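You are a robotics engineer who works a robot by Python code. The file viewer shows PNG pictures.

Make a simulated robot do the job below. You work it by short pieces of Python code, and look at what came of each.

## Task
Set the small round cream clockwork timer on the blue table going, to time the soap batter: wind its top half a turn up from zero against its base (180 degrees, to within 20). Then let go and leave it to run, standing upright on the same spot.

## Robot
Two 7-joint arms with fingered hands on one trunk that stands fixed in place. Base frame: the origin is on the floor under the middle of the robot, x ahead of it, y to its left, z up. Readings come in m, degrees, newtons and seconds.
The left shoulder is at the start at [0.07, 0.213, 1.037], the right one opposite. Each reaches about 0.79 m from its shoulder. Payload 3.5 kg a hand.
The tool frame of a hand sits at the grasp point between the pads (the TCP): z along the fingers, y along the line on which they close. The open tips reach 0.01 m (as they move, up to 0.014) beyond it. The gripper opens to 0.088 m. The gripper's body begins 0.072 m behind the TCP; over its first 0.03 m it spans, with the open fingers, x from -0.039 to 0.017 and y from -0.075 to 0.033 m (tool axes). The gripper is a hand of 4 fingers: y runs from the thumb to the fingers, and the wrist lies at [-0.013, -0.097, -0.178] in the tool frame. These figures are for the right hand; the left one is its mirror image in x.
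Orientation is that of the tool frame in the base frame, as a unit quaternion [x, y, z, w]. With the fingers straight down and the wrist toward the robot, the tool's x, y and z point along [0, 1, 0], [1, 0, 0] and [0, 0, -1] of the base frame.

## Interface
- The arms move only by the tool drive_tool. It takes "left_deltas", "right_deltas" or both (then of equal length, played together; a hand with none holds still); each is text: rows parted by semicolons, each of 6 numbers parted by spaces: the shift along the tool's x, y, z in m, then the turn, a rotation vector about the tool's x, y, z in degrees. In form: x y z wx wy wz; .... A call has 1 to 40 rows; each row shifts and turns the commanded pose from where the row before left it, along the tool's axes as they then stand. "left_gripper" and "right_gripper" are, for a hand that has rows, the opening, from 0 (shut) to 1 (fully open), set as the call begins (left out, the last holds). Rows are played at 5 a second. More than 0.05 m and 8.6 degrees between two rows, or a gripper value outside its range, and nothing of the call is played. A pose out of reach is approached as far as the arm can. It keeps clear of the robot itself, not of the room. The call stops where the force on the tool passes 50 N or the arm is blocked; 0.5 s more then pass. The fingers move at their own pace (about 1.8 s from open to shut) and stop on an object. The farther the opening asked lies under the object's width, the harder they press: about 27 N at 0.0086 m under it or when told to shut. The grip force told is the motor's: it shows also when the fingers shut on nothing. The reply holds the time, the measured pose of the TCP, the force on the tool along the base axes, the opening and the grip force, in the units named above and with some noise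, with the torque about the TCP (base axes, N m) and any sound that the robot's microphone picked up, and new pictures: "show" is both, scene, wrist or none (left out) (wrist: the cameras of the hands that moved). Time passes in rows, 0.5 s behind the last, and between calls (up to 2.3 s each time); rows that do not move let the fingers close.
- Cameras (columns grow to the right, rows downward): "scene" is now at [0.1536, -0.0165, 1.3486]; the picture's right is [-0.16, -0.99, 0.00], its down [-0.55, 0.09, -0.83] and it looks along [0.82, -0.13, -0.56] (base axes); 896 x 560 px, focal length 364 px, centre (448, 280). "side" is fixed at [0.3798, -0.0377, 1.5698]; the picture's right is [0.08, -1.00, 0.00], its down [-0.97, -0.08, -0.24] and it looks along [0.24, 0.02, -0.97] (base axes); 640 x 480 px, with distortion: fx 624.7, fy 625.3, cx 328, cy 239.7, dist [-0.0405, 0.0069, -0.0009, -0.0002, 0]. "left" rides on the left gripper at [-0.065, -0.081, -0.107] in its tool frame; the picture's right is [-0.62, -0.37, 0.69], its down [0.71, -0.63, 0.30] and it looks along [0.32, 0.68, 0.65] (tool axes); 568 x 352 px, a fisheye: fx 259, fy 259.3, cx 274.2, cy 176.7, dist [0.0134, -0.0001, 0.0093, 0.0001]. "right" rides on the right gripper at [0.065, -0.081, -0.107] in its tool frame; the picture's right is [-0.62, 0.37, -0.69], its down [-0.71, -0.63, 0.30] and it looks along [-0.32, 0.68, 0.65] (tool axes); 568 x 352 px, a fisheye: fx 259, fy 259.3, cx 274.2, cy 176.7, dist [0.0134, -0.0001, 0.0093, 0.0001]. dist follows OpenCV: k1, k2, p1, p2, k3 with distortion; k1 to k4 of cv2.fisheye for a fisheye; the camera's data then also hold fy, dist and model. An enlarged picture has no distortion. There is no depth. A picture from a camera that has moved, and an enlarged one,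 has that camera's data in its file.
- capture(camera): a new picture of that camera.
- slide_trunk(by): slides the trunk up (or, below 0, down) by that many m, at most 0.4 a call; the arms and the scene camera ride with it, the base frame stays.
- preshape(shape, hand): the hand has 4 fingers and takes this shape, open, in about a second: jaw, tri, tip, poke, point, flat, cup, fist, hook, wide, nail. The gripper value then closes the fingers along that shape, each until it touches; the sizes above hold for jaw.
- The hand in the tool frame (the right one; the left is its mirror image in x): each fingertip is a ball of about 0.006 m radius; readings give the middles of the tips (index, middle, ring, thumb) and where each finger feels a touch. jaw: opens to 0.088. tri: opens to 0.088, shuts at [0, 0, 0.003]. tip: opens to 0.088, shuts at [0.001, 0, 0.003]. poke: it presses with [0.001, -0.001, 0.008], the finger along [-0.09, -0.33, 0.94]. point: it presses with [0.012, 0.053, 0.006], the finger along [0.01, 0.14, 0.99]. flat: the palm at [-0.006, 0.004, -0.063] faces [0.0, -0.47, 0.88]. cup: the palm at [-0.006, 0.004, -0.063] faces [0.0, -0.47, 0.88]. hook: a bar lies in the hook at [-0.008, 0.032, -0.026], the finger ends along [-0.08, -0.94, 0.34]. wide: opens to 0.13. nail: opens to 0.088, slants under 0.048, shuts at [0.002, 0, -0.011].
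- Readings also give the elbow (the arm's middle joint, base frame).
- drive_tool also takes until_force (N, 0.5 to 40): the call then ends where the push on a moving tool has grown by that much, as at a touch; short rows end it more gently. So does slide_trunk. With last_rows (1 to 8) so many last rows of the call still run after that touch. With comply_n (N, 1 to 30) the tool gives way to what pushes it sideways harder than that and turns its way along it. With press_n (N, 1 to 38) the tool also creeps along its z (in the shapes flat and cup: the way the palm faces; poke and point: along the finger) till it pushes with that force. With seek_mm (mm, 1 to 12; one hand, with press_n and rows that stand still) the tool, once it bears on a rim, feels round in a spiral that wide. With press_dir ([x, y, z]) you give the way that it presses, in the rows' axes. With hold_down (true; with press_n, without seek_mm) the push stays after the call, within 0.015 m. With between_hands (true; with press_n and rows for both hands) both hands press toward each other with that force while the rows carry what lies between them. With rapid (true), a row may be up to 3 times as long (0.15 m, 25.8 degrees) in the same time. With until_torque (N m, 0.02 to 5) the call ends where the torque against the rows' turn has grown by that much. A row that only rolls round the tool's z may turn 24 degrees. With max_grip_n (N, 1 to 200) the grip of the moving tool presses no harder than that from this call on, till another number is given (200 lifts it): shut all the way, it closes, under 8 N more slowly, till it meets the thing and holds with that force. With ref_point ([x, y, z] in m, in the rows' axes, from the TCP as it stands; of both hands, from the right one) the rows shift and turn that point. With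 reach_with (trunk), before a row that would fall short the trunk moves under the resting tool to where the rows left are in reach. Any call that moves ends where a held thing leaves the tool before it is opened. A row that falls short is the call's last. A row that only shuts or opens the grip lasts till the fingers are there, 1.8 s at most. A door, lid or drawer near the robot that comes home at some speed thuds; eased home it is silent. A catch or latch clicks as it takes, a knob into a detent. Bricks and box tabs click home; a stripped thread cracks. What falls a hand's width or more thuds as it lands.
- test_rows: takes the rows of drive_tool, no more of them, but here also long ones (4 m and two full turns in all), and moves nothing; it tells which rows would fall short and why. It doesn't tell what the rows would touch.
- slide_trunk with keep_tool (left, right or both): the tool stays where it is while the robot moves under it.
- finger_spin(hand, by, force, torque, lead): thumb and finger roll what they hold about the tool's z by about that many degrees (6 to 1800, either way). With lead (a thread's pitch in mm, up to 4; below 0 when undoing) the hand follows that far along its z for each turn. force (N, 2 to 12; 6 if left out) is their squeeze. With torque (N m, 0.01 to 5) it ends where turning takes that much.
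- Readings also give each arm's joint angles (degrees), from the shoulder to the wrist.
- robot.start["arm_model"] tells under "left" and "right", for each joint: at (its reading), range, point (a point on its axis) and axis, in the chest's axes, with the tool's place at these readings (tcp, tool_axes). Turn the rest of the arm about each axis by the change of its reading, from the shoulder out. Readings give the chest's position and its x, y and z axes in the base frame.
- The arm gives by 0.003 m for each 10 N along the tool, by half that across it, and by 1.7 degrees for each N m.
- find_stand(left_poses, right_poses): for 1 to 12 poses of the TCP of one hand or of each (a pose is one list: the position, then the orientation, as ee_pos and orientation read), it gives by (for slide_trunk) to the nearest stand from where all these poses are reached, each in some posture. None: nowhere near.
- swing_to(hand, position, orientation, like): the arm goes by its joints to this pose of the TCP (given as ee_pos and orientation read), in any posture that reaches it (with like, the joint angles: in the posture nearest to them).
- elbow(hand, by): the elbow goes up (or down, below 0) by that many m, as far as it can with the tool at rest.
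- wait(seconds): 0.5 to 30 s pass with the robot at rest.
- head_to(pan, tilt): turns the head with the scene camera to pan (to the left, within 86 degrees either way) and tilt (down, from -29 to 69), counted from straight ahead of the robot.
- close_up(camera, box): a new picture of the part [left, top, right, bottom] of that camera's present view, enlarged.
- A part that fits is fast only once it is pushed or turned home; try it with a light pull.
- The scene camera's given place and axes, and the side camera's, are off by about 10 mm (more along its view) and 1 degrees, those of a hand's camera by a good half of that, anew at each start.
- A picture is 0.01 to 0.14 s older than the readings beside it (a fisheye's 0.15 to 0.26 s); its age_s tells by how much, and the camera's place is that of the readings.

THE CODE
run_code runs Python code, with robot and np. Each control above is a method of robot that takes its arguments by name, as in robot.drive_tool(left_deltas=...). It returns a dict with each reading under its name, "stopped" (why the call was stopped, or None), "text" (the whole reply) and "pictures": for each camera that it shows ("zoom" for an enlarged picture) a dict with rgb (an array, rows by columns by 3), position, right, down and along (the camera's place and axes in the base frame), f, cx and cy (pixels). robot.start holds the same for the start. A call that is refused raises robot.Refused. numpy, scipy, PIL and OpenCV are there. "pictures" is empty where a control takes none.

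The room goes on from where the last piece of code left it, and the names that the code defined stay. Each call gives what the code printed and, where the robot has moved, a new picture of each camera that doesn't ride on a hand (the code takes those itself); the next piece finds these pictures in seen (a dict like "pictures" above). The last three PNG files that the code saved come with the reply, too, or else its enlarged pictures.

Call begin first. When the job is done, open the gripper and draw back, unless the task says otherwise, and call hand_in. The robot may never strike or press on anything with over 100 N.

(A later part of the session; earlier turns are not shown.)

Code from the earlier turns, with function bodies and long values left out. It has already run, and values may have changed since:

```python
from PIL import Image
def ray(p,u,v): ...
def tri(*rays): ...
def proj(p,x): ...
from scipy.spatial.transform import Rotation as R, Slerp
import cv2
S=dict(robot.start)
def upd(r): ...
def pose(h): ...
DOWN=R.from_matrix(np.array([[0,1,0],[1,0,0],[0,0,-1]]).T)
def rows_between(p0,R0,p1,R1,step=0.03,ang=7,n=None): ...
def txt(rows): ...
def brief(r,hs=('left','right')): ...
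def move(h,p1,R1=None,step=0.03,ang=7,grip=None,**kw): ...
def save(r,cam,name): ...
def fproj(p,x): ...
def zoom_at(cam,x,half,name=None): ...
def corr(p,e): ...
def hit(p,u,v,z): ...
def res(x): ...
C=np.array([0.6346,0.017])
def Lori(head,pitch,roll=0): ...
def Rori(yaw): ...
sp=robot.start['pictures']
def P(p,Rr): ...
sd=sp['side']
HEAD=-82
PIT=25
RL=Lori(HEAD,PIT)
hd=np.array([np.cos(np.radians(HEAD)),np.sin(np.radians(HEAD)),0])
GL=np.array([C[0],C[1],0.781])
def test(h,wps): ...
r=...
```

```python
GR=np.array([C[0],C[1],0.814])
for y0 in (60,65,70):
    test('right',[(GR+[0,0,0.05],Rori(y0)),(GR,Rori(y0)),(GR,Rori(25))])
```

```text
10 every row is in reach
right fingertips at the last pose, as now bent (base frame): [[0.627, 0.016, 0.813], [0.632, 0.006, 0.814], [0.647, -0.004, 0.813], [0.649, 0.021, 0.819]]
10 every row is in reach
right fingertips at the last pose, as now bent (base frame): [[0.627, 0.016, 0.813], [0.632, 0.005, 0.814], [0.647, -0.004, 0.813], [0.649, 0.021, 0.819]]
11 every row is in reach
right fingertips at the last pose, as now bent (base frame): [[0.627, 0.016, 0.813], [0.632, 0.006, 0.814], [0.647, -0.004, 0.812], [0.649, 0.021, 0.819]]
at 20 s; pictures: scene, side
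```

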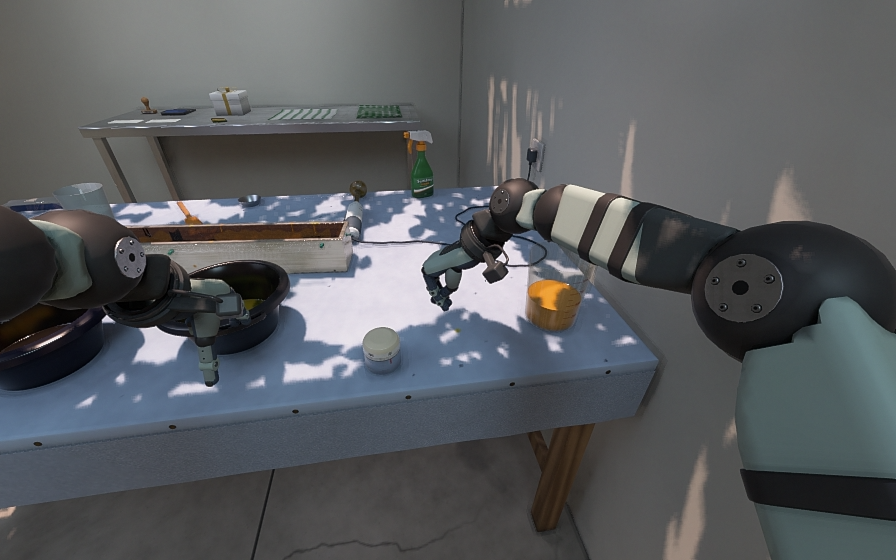

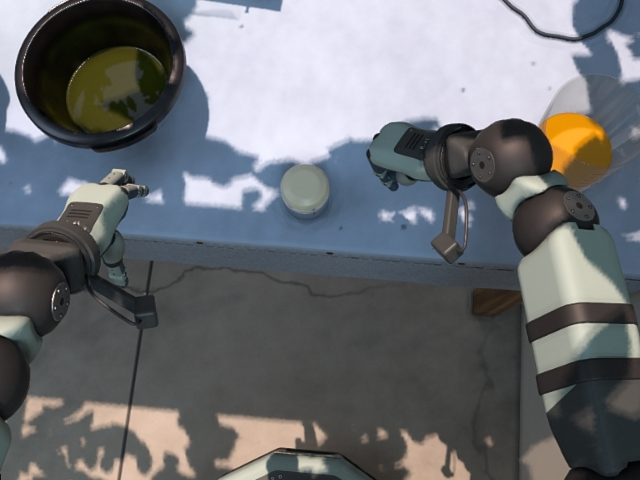

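```python
move('left',[0.56,0.12,0.90],RL,grip=1.0)
r=move('left',GL-0.06*hd+[0,0,0.05],RL,step=0.02,show='wrist')
print(r['left_elbow'],r['left_fingertips'])
save(r,'left','a.png')
zoom_at('side',[0.62,0.07,0.81],80,'b.png');zoom_at('scene',[0.62,0.07,0.81],60,'c.png');
```

```text
t 22.6 stopped None
left [0.5581, 0.1193, 0.8973] [0.554, 0.636, -0.354, 0.405] F [-0.3, 1.0, 0.9] T [0.01, -0.04, -0.04] gap 0.0861 gf 0.1 q [147.1, 36.4, 9.8, 112.7, -25.5, 2.9, 14.1]
t 24.4 stopped None
left [0.627, 0.0784, 0.8328] [0.553, 0.636, -0.352, 0.407] F [0.0, -0.9, -1.1] T [0.0, 0.0, -0.01] gap 0.0861 gf 0.0 q [125.8, 27.2, 18.8, 95.1, -28.6, 7.0, 16.3]
[0.3029, 0.3362, 1.0727] [[-0.0071, 0.0498, 0.0019], [0.0067, 0.0494, 0.0029], [0.0206, -0.0059, -0.0462], [-0.0001, -0.0502, 0.0011]]
at 24 s; pictures: scene, side, a.png, b.png, c.png
```

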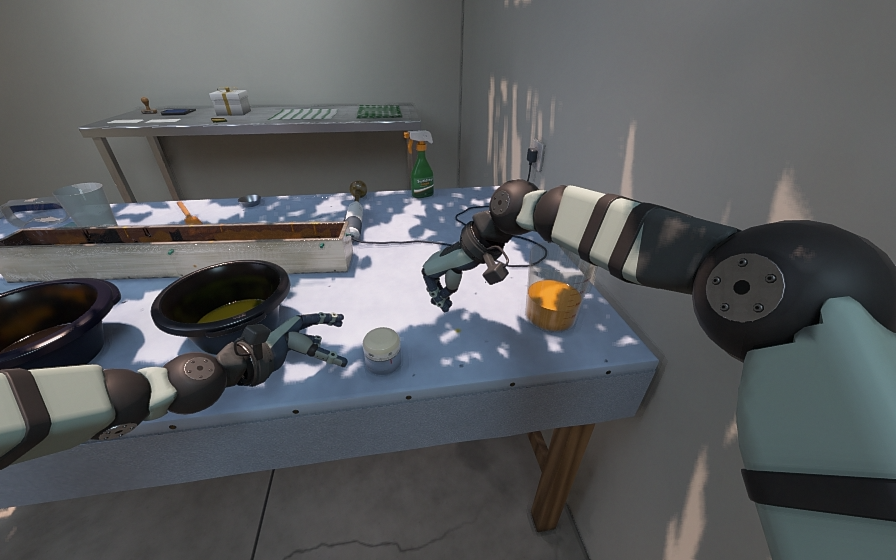

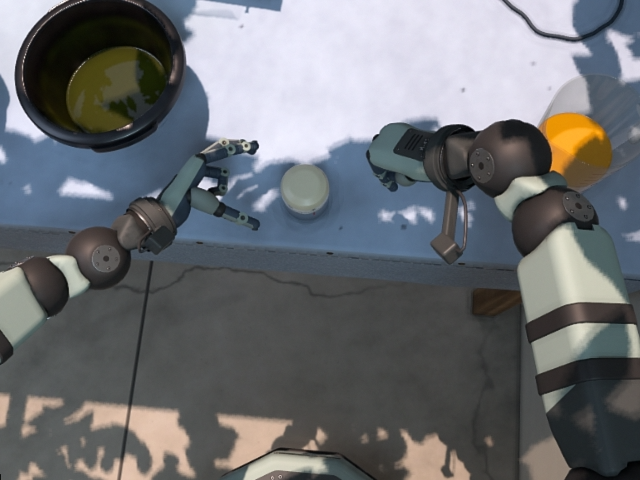

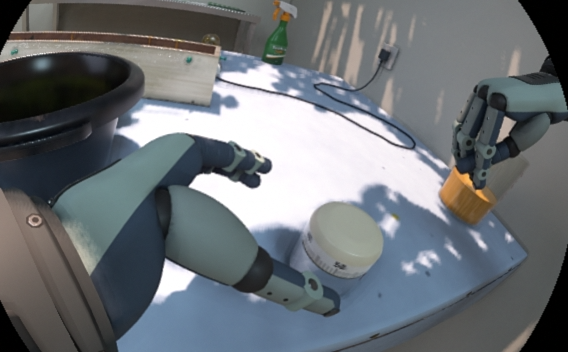

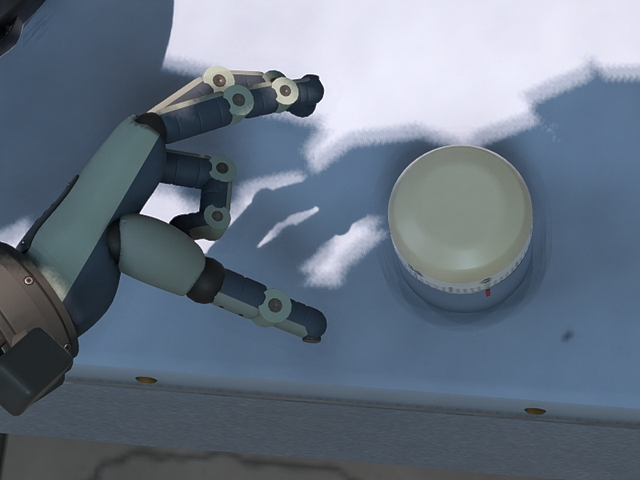

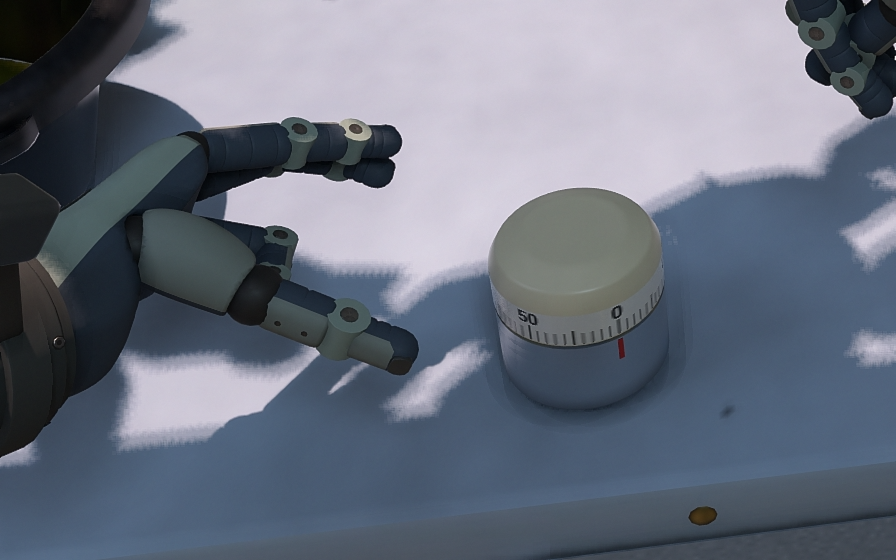

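```python
zs=zoom_at('side',[0.62,0.07,0.81],80)
def tips(h):
    p,Rr=pose(h);return [p+Rr.apply(t) for t in S[h+'_fingertips']]
im=zs['rgb'].copy();im=cv2.resize(im,None,fx=2,fy=2,interpolation=cv2.INTER_CUBIC)
def dot(im,p,x,s=2,col=(255,0,0)):
    u=(proj(p,x)+0.5)*s;cv2.circle(im,(int(u[0]),int(u[1])),2,col,-1)
def circ(im,p,c,z,rr,s=2,col=(0,255,0)):
    for a in np.radians(np.arange(0,360,10)): dot(im,p,[c[0]+rr*np.cos(a),c[1]+rr*np.sin(a),z],s,col)
for t in tips('left'): dot(im,zs,t);print(t,proj(zs,t))
circ(im,zs,C,0.797,0.032);circ(im,zs,C,0.818,0.0303,col=(0,0,255))
Image.fromarray(im).save('a.png')
zl=zoom_at('left',[C[0],C[1],0.80],75)
im=cv2.resize(zl['rgb'],None,fx=2,fy=2,interpolation=cv2.INTER_CUBIC)
for t in tips('left'): dot(im,zl,t)
circ(im,zl,C,0.797,0.032);circ(im,zl,C,0.818,0.0303,col=(0,0,255))
Image.fromarray(im).save('b.png')
```

```text
[0.67695454 0.08072796 0.83856062] [304.26199205  89.77935615]
[0.675901   0.08552763 0.82562025] [296.38558266 103.05093968]
[0.61405278 0.12764867 0.83354017] [177.18923358 226.97892863]
[0.5774447  0.0703198  0.83230742] [305.20751384 322.73272342]
at 24 s; pictures: a.png, b.png
```

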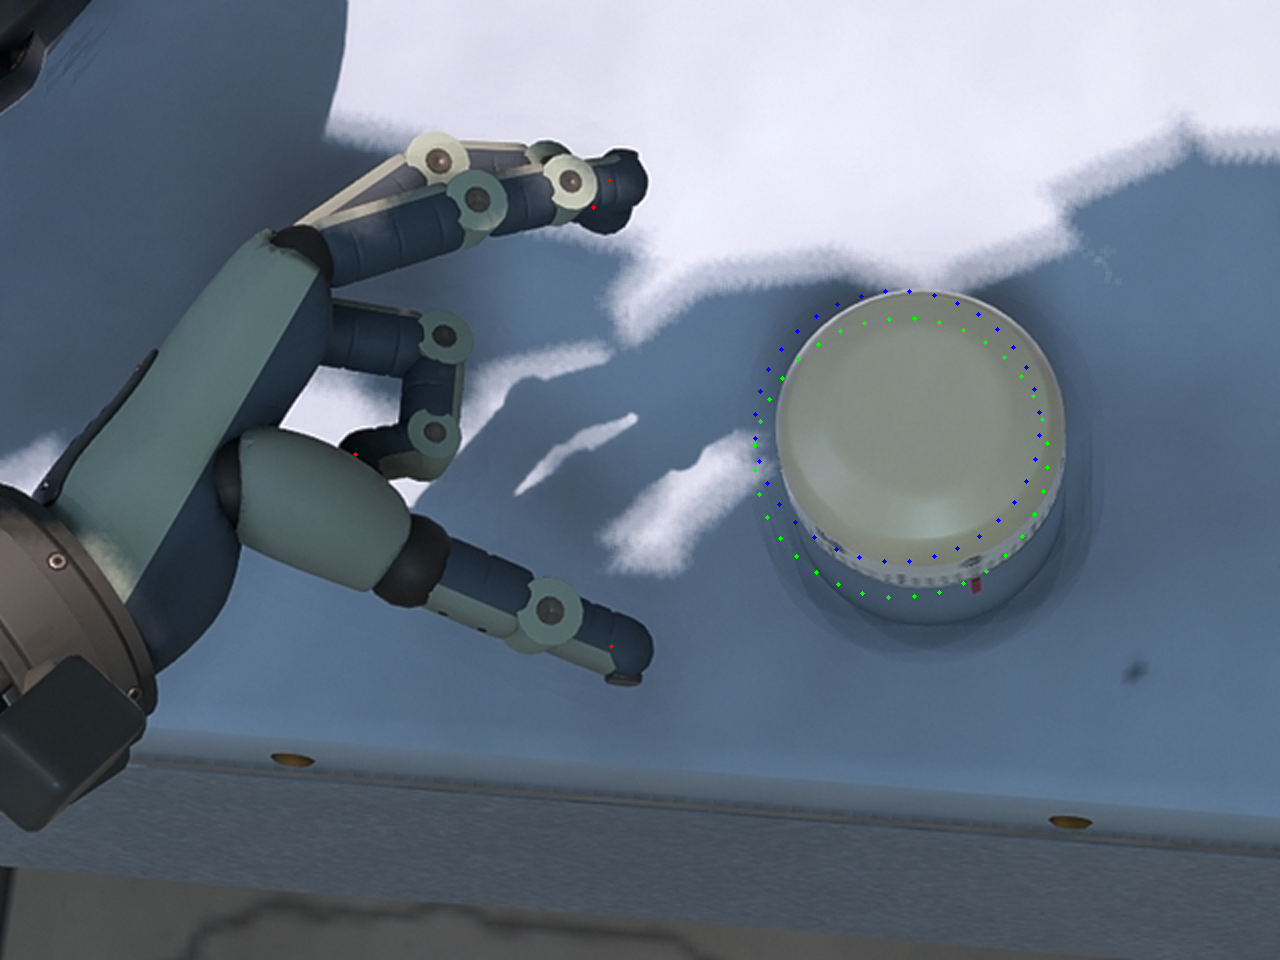

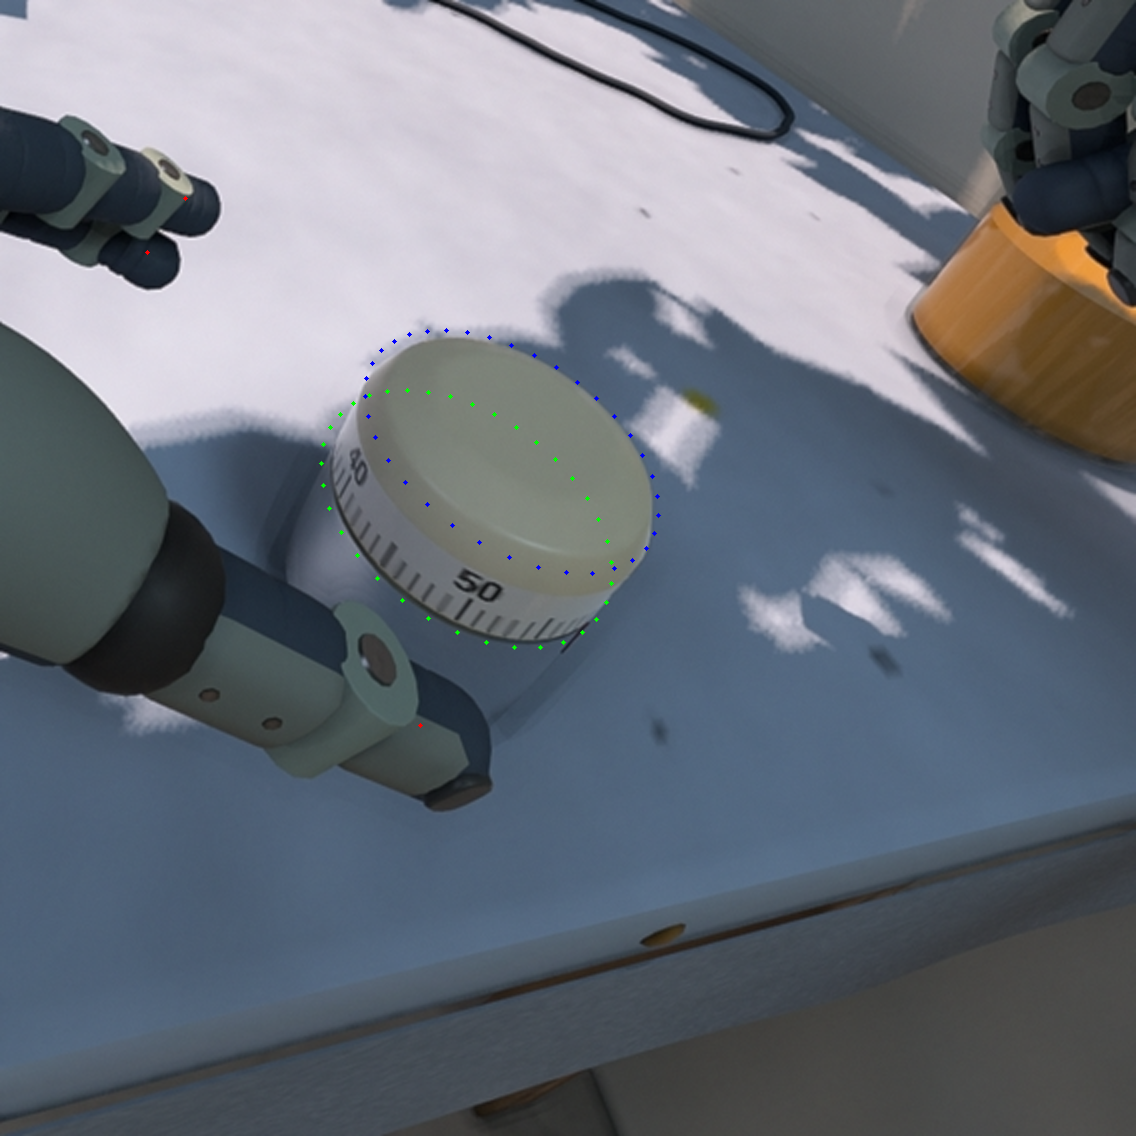

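```python
C=np.array([0.635,0.0152]);GL=np.array([C[0],C[1],0.781]);GR=np.array([C[0],C[1],0.814])
r=move('left',GL-0.055*hd,RL,step=0.005,until_force=4)
if not r['stopped']:
    r=move('left',GL-0.008*hd,RL,step=0.005,until_force=4)
print(tips('left'))
zoom_at('side',[0.62,0.04,0.79],60,'a.png');zoom_at('scene',[0.62,0.04,0.79],45,'b.png');zoom_at('right',[0.63,0.04,0.79],80,'c.png');
```

```text
t 27.0 stopped None
left [0.6269, 0.0692, 0.7813] [0.555, 0.637, -0.349, 0.406] F [0.5, -0.5, -0.2] T [0.03, 0.01, -0.03] gap 0.0861 gf 0.1 q [117.7, 25.3, 19.4, 92.6, -31.7, 10.9, 12.8]
t 29.5 stopped None
left [0.6345, 0.0249, 0.7815] [0.552, 0.638, -0.354, 0.404] F [0.8, -0.7, -0.4] T [0.0, 0.0, -0.03] gap 0.0861 gf 0.2 q [115.9, 19.7, 23.4, 90.0, -27.8, 13.9, 16.9]
[array([0.68450155, 0.02720757, 0.786846  ]), array([0.68334114, 0.03202522, 0.77392146]), array([0.6215723 , 0.07415085, 0.78241569]), array([0.5849402 , 0.01683289, 0.78141066])]
at 29 s; pictures: scene, side, a.png, b.png, c.png
```

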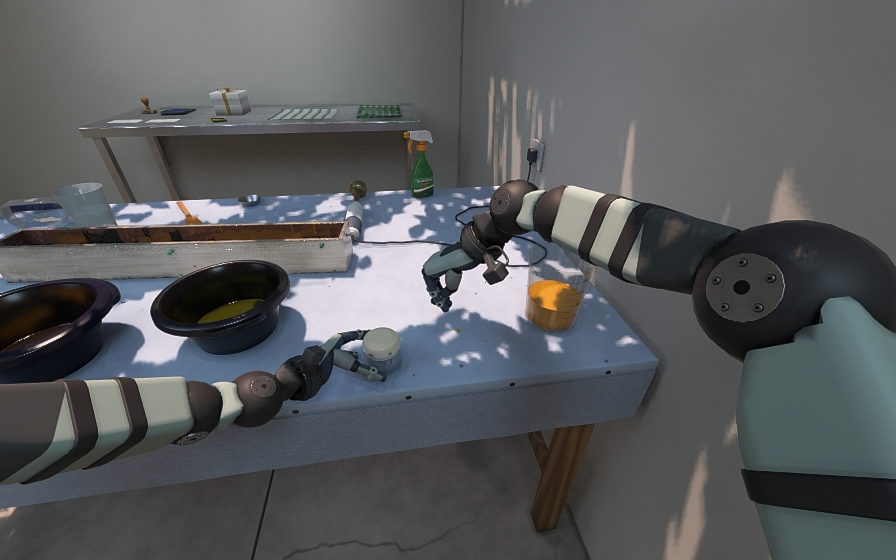

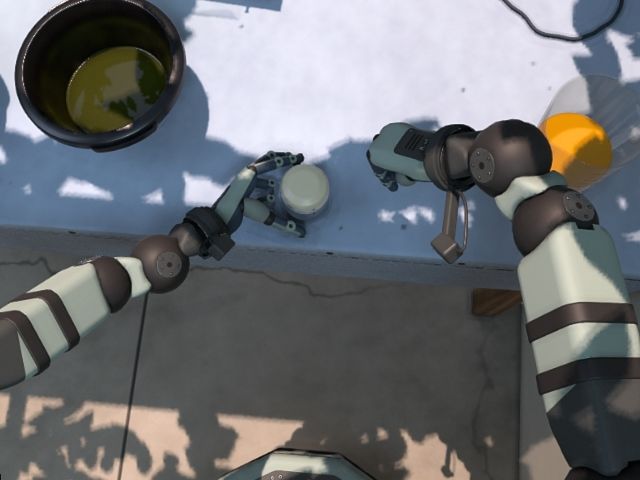

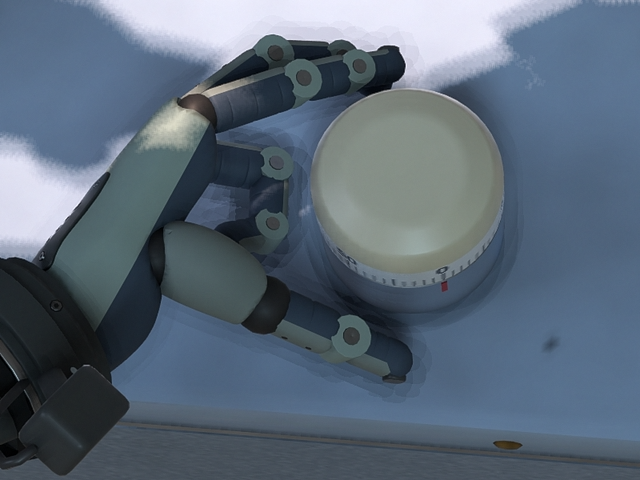

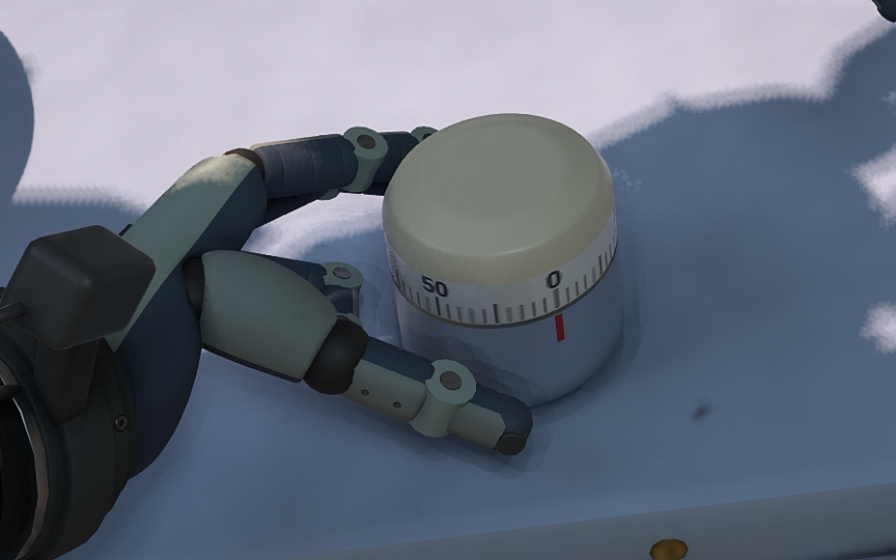

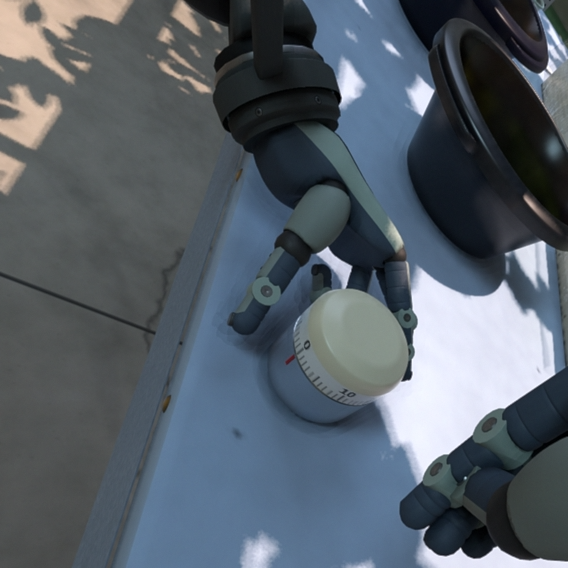

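```python
p,_=pose('left')
r=move('left',p+0.008*hd+[0,0,-0.001],RL,step=0.002,until_force=3)
r=upd(robot.drive_tool(left_deltas=txt([[0]*6]*8),left_gripper=0.4,max_grip_n=7));print(r['text'])
zoom_at('side',[0.62,0.03,0.79],50,'a.png');zoom_at('scene',[0.62,0.03,0.79],40,'b.png');zoom_at('left',[0.635,0.015,0.79],90,'c.png');
```

```text
t 31.0 stopped None
left [0.6362, 0.0147, 0.7812] [0.552, 0.638, -0.354, 0.404] F [0.1, 0.7, -0.6] T [0.0, 0.01, 0.03] gap 0.0861 gf 0.0 q [115.4, 18.6, 24.2, 89.5, -27.0, 14.6, 17.5]
clock: 33.7
left_ee_pos: [0.6361, 0.0146, 0.7811]
left_orientation: [0.552, 0.638, -0.354, 0.404]
left_force: [-0.3, 0.1, 0.1]
left_mean force: [-0.14, -0.25, -0.08]
left_torque: [0.01, 0.01, -0.02]
left_finger_gap: 0.0558
left_finger_force: 6.6
left_shape: tri
left_fingertips: [[-0.0076, 0.0332, 0.0026], [0.0072, 0.0342, 0.0033], [0.0203, -0.0054, -0.0542], [0.0001, -0.0359, 0.0024]]
left_touch: [[-0.0067, 0.0285, 0.0032], [0.0069, 0.0302, 0.0028], -, [-0.0005, -0.0316, 0.0016]]
left_joint angles: [115.4, 18.6, 24.2, 89.5, -27.0, 14.6, 17.5]
left_elbow: [0.3343, 0.2932, 1.0376]
right_ee_pos: [0.6288, -0.0894, 0.8794]
right_orientation: [0.257, 0.966, 0.0, -0.003]
right_force: [0.9, 0.2, -1.0]
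right_mean force: [0.02, 0.02, 0.28]
right_torque: [-0.01, 0.04, 0.0]
right_finger_gap: 0.0001
right_finger_force: 26.8
right_shape: jaw
right_fingertips: [[0.0037, -0.0054, -0.0017], [-0.0082, -0.0071, -0.0022], [-0.023, 0.0036, 0.0002], [-0.0012, 0.0147, -0.0059]]
right_joint angles: [131.2, 8.8, 17.9, 61.5, -18.3, -49.7, -41.8]
right_elbow: [0.3085, -0.2501, 1.1097]
left joints allow a turn about the tool's z of: [60.0, -120.0]
trunk travel left (down, up): [-0.5, 0.34]
chest position: [0.0033, -0.0002, 0.9405]
chest axes: [[1.0, 0.0, -0.0041], [0.0, 1.0, -0.0001], [0.0041, 0.0001, 1.0]]
head pan, tilt: [-9.1, 33.9]
at 34 s; pictures: scene, side, a.png, b.png, c.png
```

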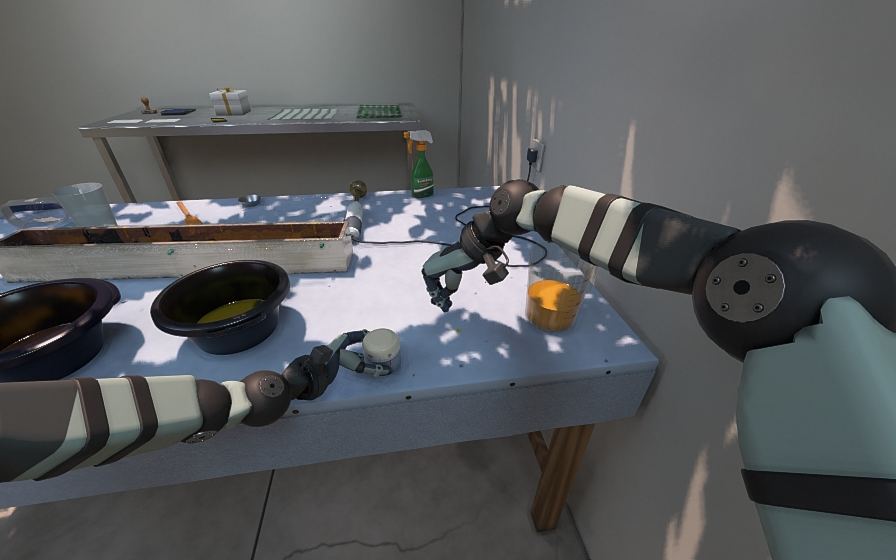

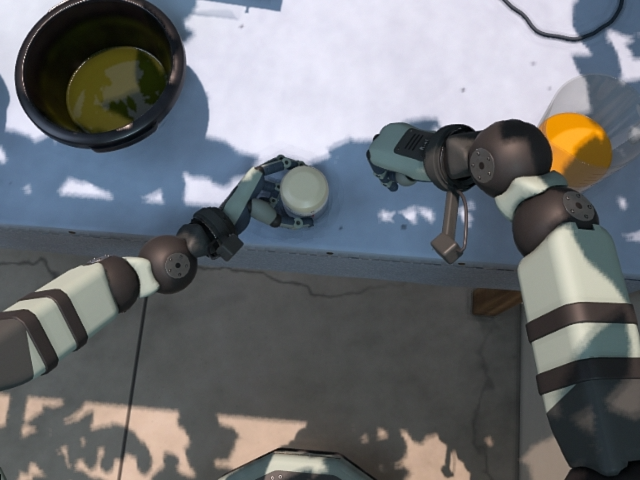

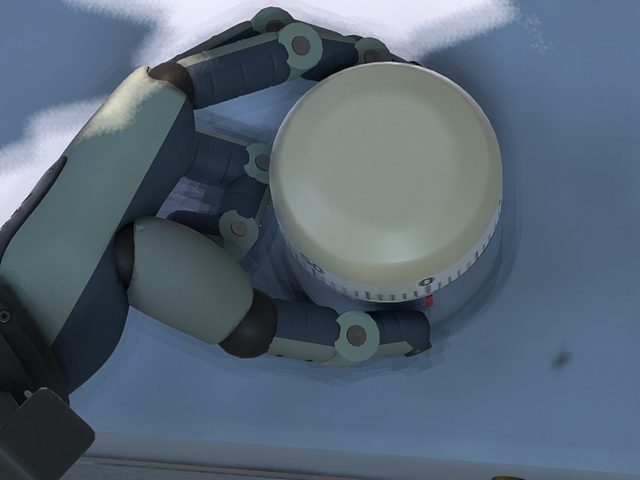

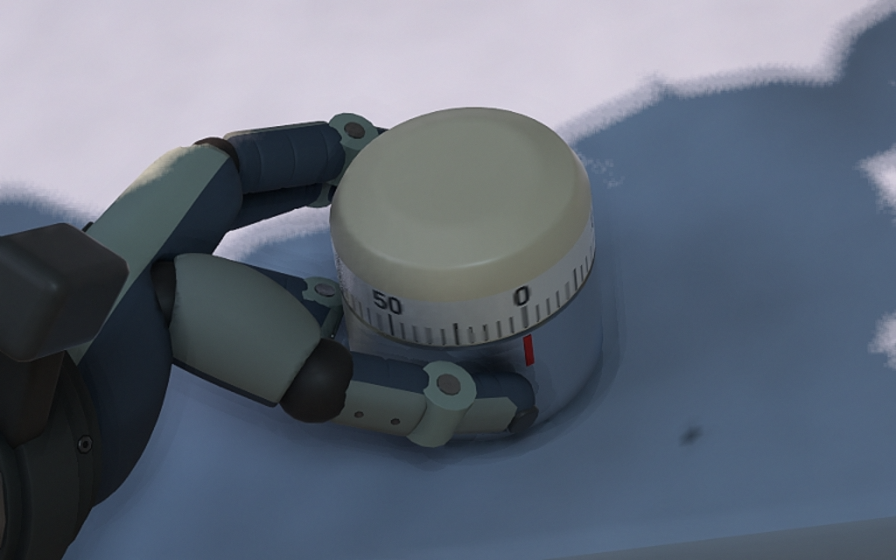

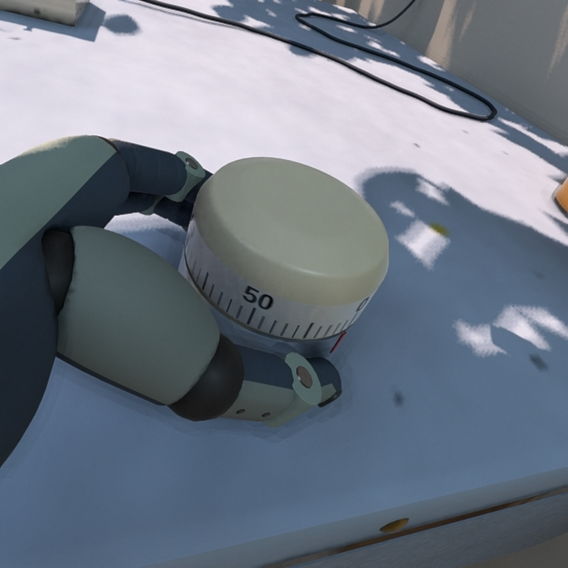

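```python
r=upd(robot.drive_tool(left_deltas=txt([[0]*6]*3),left_gripper=0.4,max_grip_n=20));brief(r,('left',));print(r['left_touch'],r['left_fingertips'])
r=upd(robot.preshape(shape='tri',hand='right'));print(r['right_fingertips'])
C=np.array([0.635,0.0145]);GR=np.array([C[0],C[1],0.814])
test('right',[(GR+[0,0,0.05],Rori(68)),(GR,Rori(68)),(GR,Rori(30))])
test('right',[(GR+[0,0,0.05],Rori(68)),(GR,Rori(68)),(GR,Rori(5))])
r=move('right',GR+[0,0,0.05],Rori(68),step=0.015,grip=1.0)
r=move('right',GR+[0,0,0.03],Rori(68),step=0.005,until_force=4)
print(tips('right'))
zoom_at('side',[0.62,0.0,0.82],80,'a.png');zoom_at('scene',[0.62,0.02,0.84],60,'b.png');zoom_at('left',[0.635,0.015,0.82],110,'c.png');
```

```text
t 34.6 stopped None
left [0.6361, 0.0147, 0.7811] [0.552, 0.638, -0.354, 0.404] F [-0.4, -0.3, -0.4] T [0.02, 0.0, 0.01] gap 0.0539 gf 19.9 q [115.4, 18.6, 24.1, 89.5, -27.0, 14.6, 17.5]
[[-0.0071, 0.0302, 0.0031], [0.0064, 0.0305, 0.0028], None, [0.0001, -0.0312, 0.001]] [[-0.0076, 0.0332, 0.0026], [0.0072, 0.0342, 0.0033], [0.0206, -0.0038, -0.0556], [0.0003, -0.0337, 0.004]]
[[0.0077, 0.0452, 0.0037], [-0.007, 0.0458, 0.0042], [-0.021, -0.0066, -0.0445], [-0.0023, -0.0433, 0.0034]]
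10 every row is in reach
right fingertips at the last pose, as now bent (base frame): [[0.673, 0.044, 0.81], [0.68, 0.03, 0.809], [0.64, -0.007, 0.858], [0.596, -0.011, 0.811]]
13 every row is in reach
right fingertips at the last pose, as now bent (base frame): [[0.683, 0.026, 0.811], [0.684, 0.011, 0.809], [0.631, -0.008, 0.859], [0.587, 0.008, 0.811]]
t 38.2 stopped None
right [0.6338, 0.0134, 0.8627] [0.193, 0.981, -0.003, 0.004] F [-0.1, 0.2, 0.0] T [0.01, 0.02, -0.01] gap 0.0881 gf 0.0 q [121.9, -2.5, 24.2, 47.0, -17.5, -53.3, -40.1]
t 39.4 stopped None
right [0.6347, 0.0154, 0.8448] [0.189, 0.982, -0.001, -0.004] F [0.0, 0.1, 0.8] T [-0.02, -0.01, -0.02] gap 0.0881 gf 0.0 q [119.7, -2.4, 24.1, 46.7, -18.0, -52.3, -40.9]
[array([0.64740807, 0.06448111, 0.8423731 ]), array([0.65940568, 0.05893157, 0.84237683]), array([0.65279653, 0.00209187, 0.89065858]), array([ 0.61633208, -0.03132586,  0.8432723 ])]
at 39 s; pictures: scene, side, a.png, b.png, c.png
```

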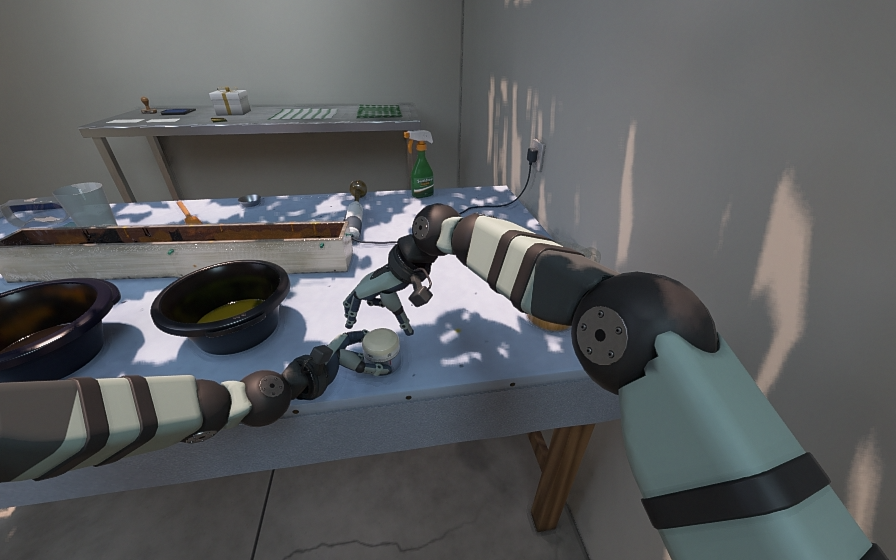

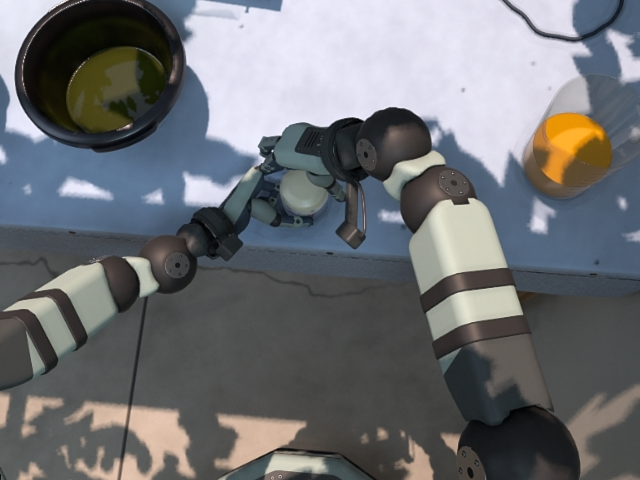

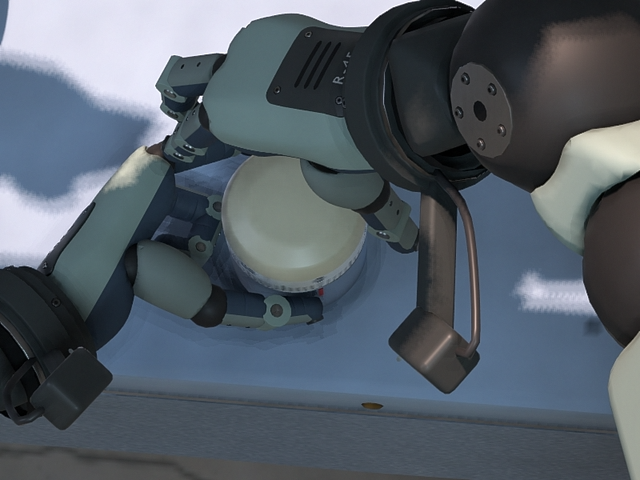

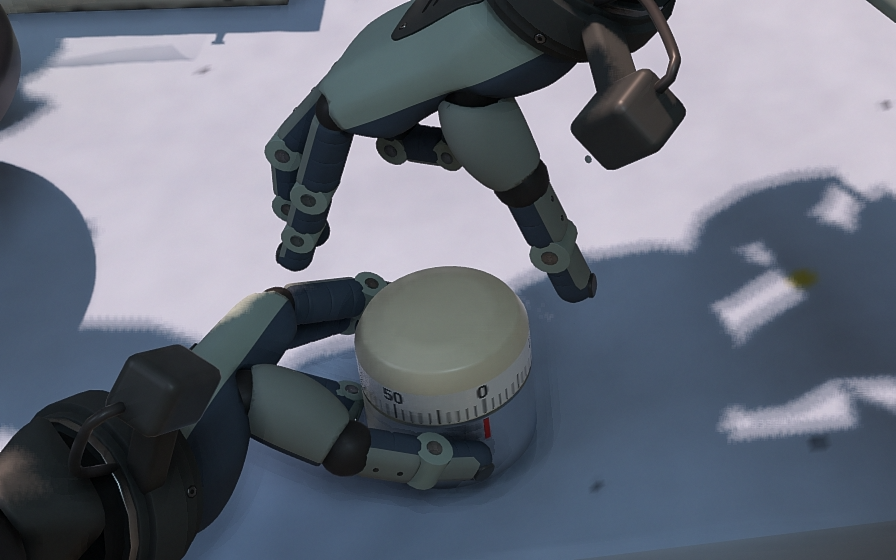

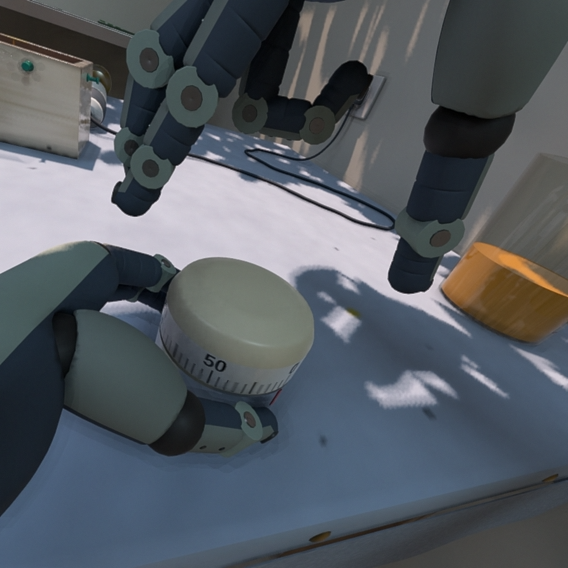

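```python
GR=np.array([C[0],C[1],0.8168])
r=upd(robot.drive_tool(right_deltas=txt([[0]*6]*2),right_gripper=0.84));brief(r,('right',));print(r['right_fingertips'])
r=move('right',GR,Rori(68),step=0.003,until_force=3)
if not r['stopped']:
    r=upd(robot.drive_tool(right_deltas=txt([[0]*6]*5),right_gripper=0.4,max_grip_n=7));print(r['text'])
print(tips('right'))
zoom_at('side',[0.62,0.0,0.82],60,'a.png');zoom_at('scene',[0.63,0.02,0.81],40,'b.png');zoom_at('left',[0.635,0.015,0.81],90,'c.png');
```

```text
t 40.7 stopped None
right [0.6346, 0.0154, 0.845] [0.189, 0.982, 0.0, -0.003] F [-0.5, 0.0, -0.2] T [-0.01, -0.01, 0.0] gap 0.0749 gf 0.1 q [119.8, -2.4, 24.1, 46.8, -18.0, -52.3, -40.9]
[[0.0069, 0.0435, 0.0032], [-0.0068, 0.0425, 0.0029], [-0.0207, -0.006, -0.0471], [-0.0007, -0.0432, 0.0027]]
t 43.3 stopped stopped in row 10 (right hand): the force on the tool changed by as much as was asked (hand on the other arm); the commanded pose now lies on the row's line, as far along as the tool got
right [0.637, 0.0138, 0.8193] [0.189, 0.982, 0.001, 0.002] F [-0.3, 0.2, 1.6] T [0.03, -0.06, 0.0] gap 0.0738 gf 0.0 q [118.5, -2.4, 22.6, 49.1, -18.6, -48.4, -42.1]
[array([0.6467528 , 0.05675736, 0.81619385]), array([0.65910152, 0.05074325, 0.81653976]), array([6.53791216e-01, 4.88292785e-04, 8.66456691e-01]), array([ 0.62080738, -0.02699835,  0.81708097])]
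at 43 s; pictures: scene, side, a.png, b.png, c.png
```

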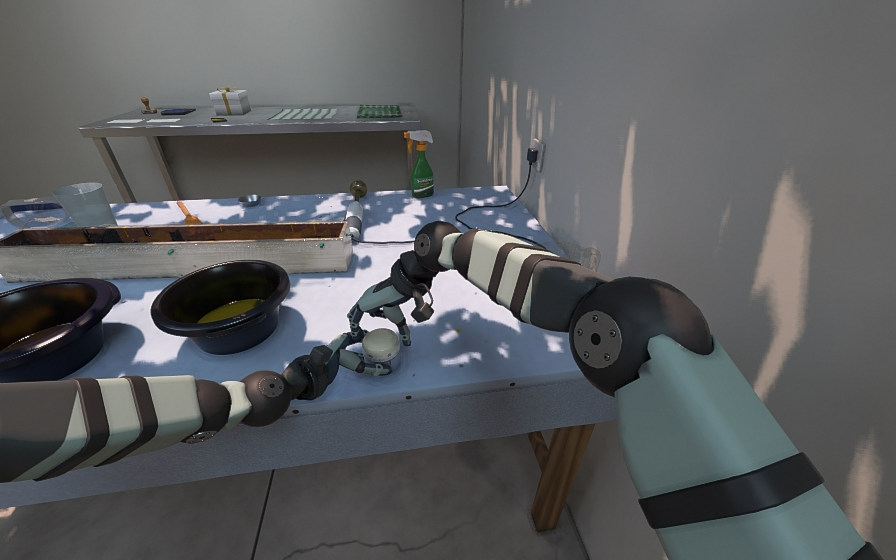

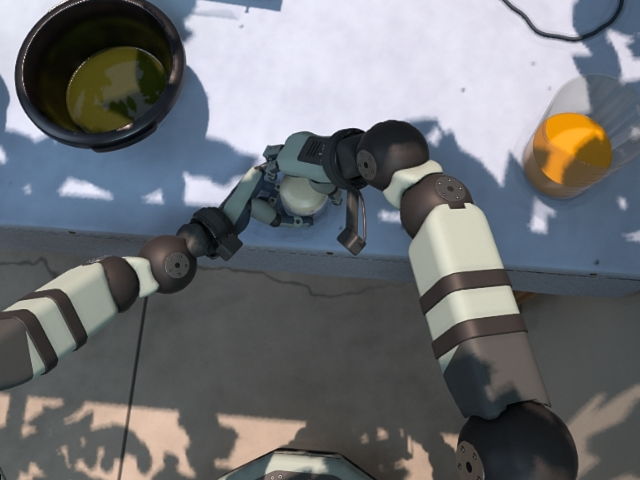

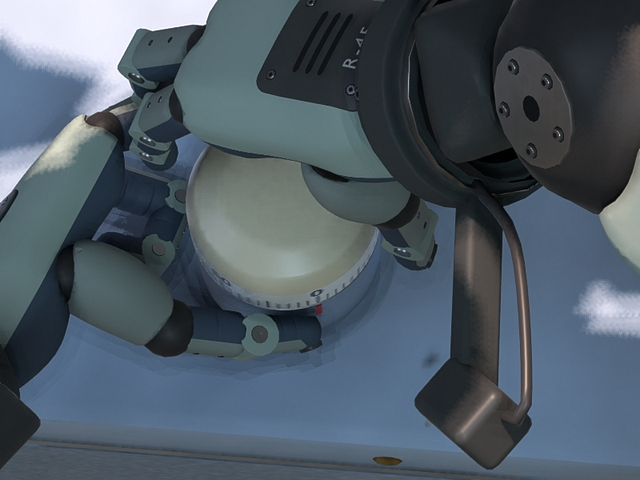

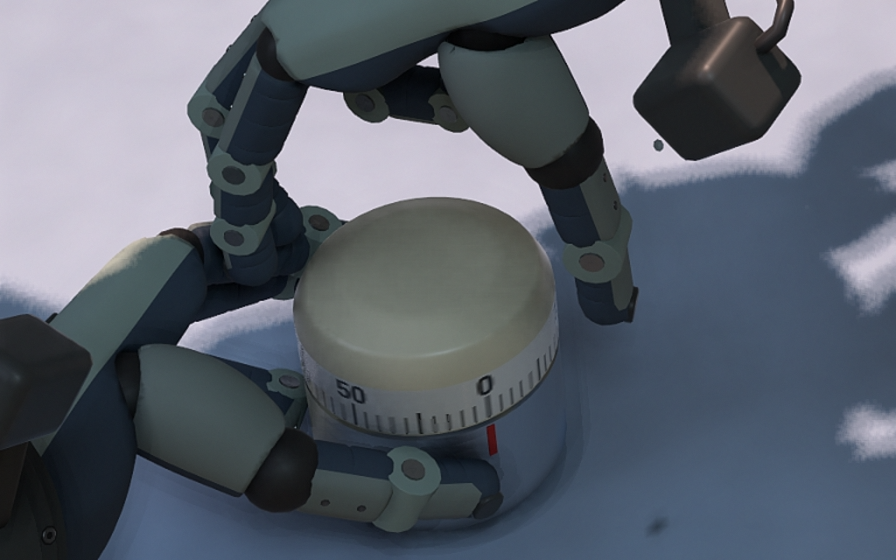

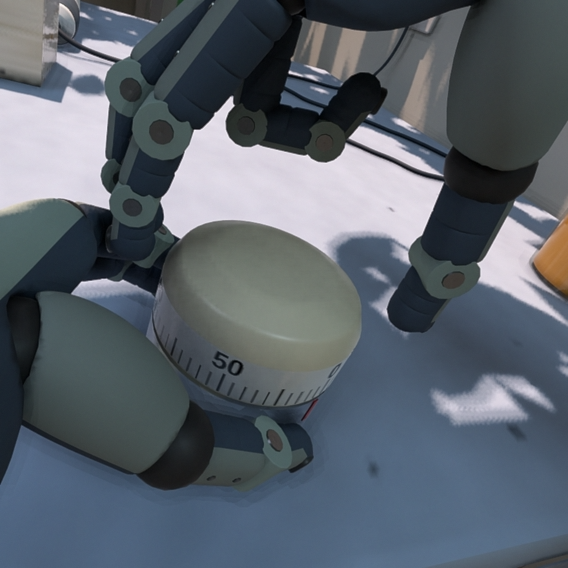

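```python
r=move('right',GR+[0,0,0.02],Rori(68),step=0.005)
r=upd(robot.drive_tool(left_deltas=txt([[0]*6]*3),left_gripper=0.8));brief(r,('left',))
p,_=pose('left')
r=move('left',p+[0,0,-0.005],RL,step=0.001,until_force=2)
print(tips('left'),r.get('left_touch'))
zoom_at('scene',[0.63,0.02,0.80],40,'b.png');zoom_at('right',[0.635,0.015,0.79],90,'c.png');
```

```text
t 44.6 stopped None
right [0.6343, 0.0152, 0.8387] [0.194, 0.981, 0.0, 0.001] F [0.3, 0.4, -1.2] T [-0.01, 0.02, 0.05] gap 0.0738 gf 0.0 q [120.4, -2.5, 23.2, 49.2, -18.2, -49.8, -40.8]
t 46.1 stopped None
left [0.6362, 0.015, 0.7812] [0.552, 0.638, -0.354, 0.404] F [-0.1, 0.6, -0.8] T [-0.02, 0.0, 0.02] gap 0.0711 gf 0.0 q [115.5, 18.6, 24.1, 89.5, -27.0, 14.6, 17.5]
t 48.1 stopped stopped in row 6 (left hand): the force on the tool changed by as much as was asked; the commanded pose now lies on the row's line, as far along as the tool got
left [0.6356, 0.0147, 0.7756] [0.552, 0.638, -0.353, 0.404] F [0.4, 0.4, 1.2] T [0.03, -0.01, 0.02] gap 0.0711 gf 0.0 q [114.9, 18.5, 24.0, 89.3, -27.4, 14.8, 17.1]
[array([0.67710022, 0.01495945, 0.78052791]), array([0.67676785, 0.02184975, 0.76750933]), array([0.62229622, 0.06414847, 0.7760222 ]), array([0.5937702 , 0.00694965, 0.77462529])] [None, None, [0.0311, 0.0212, -0.0271], None]
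at 48 s; pictures: scene, side, b.png, c.png
```

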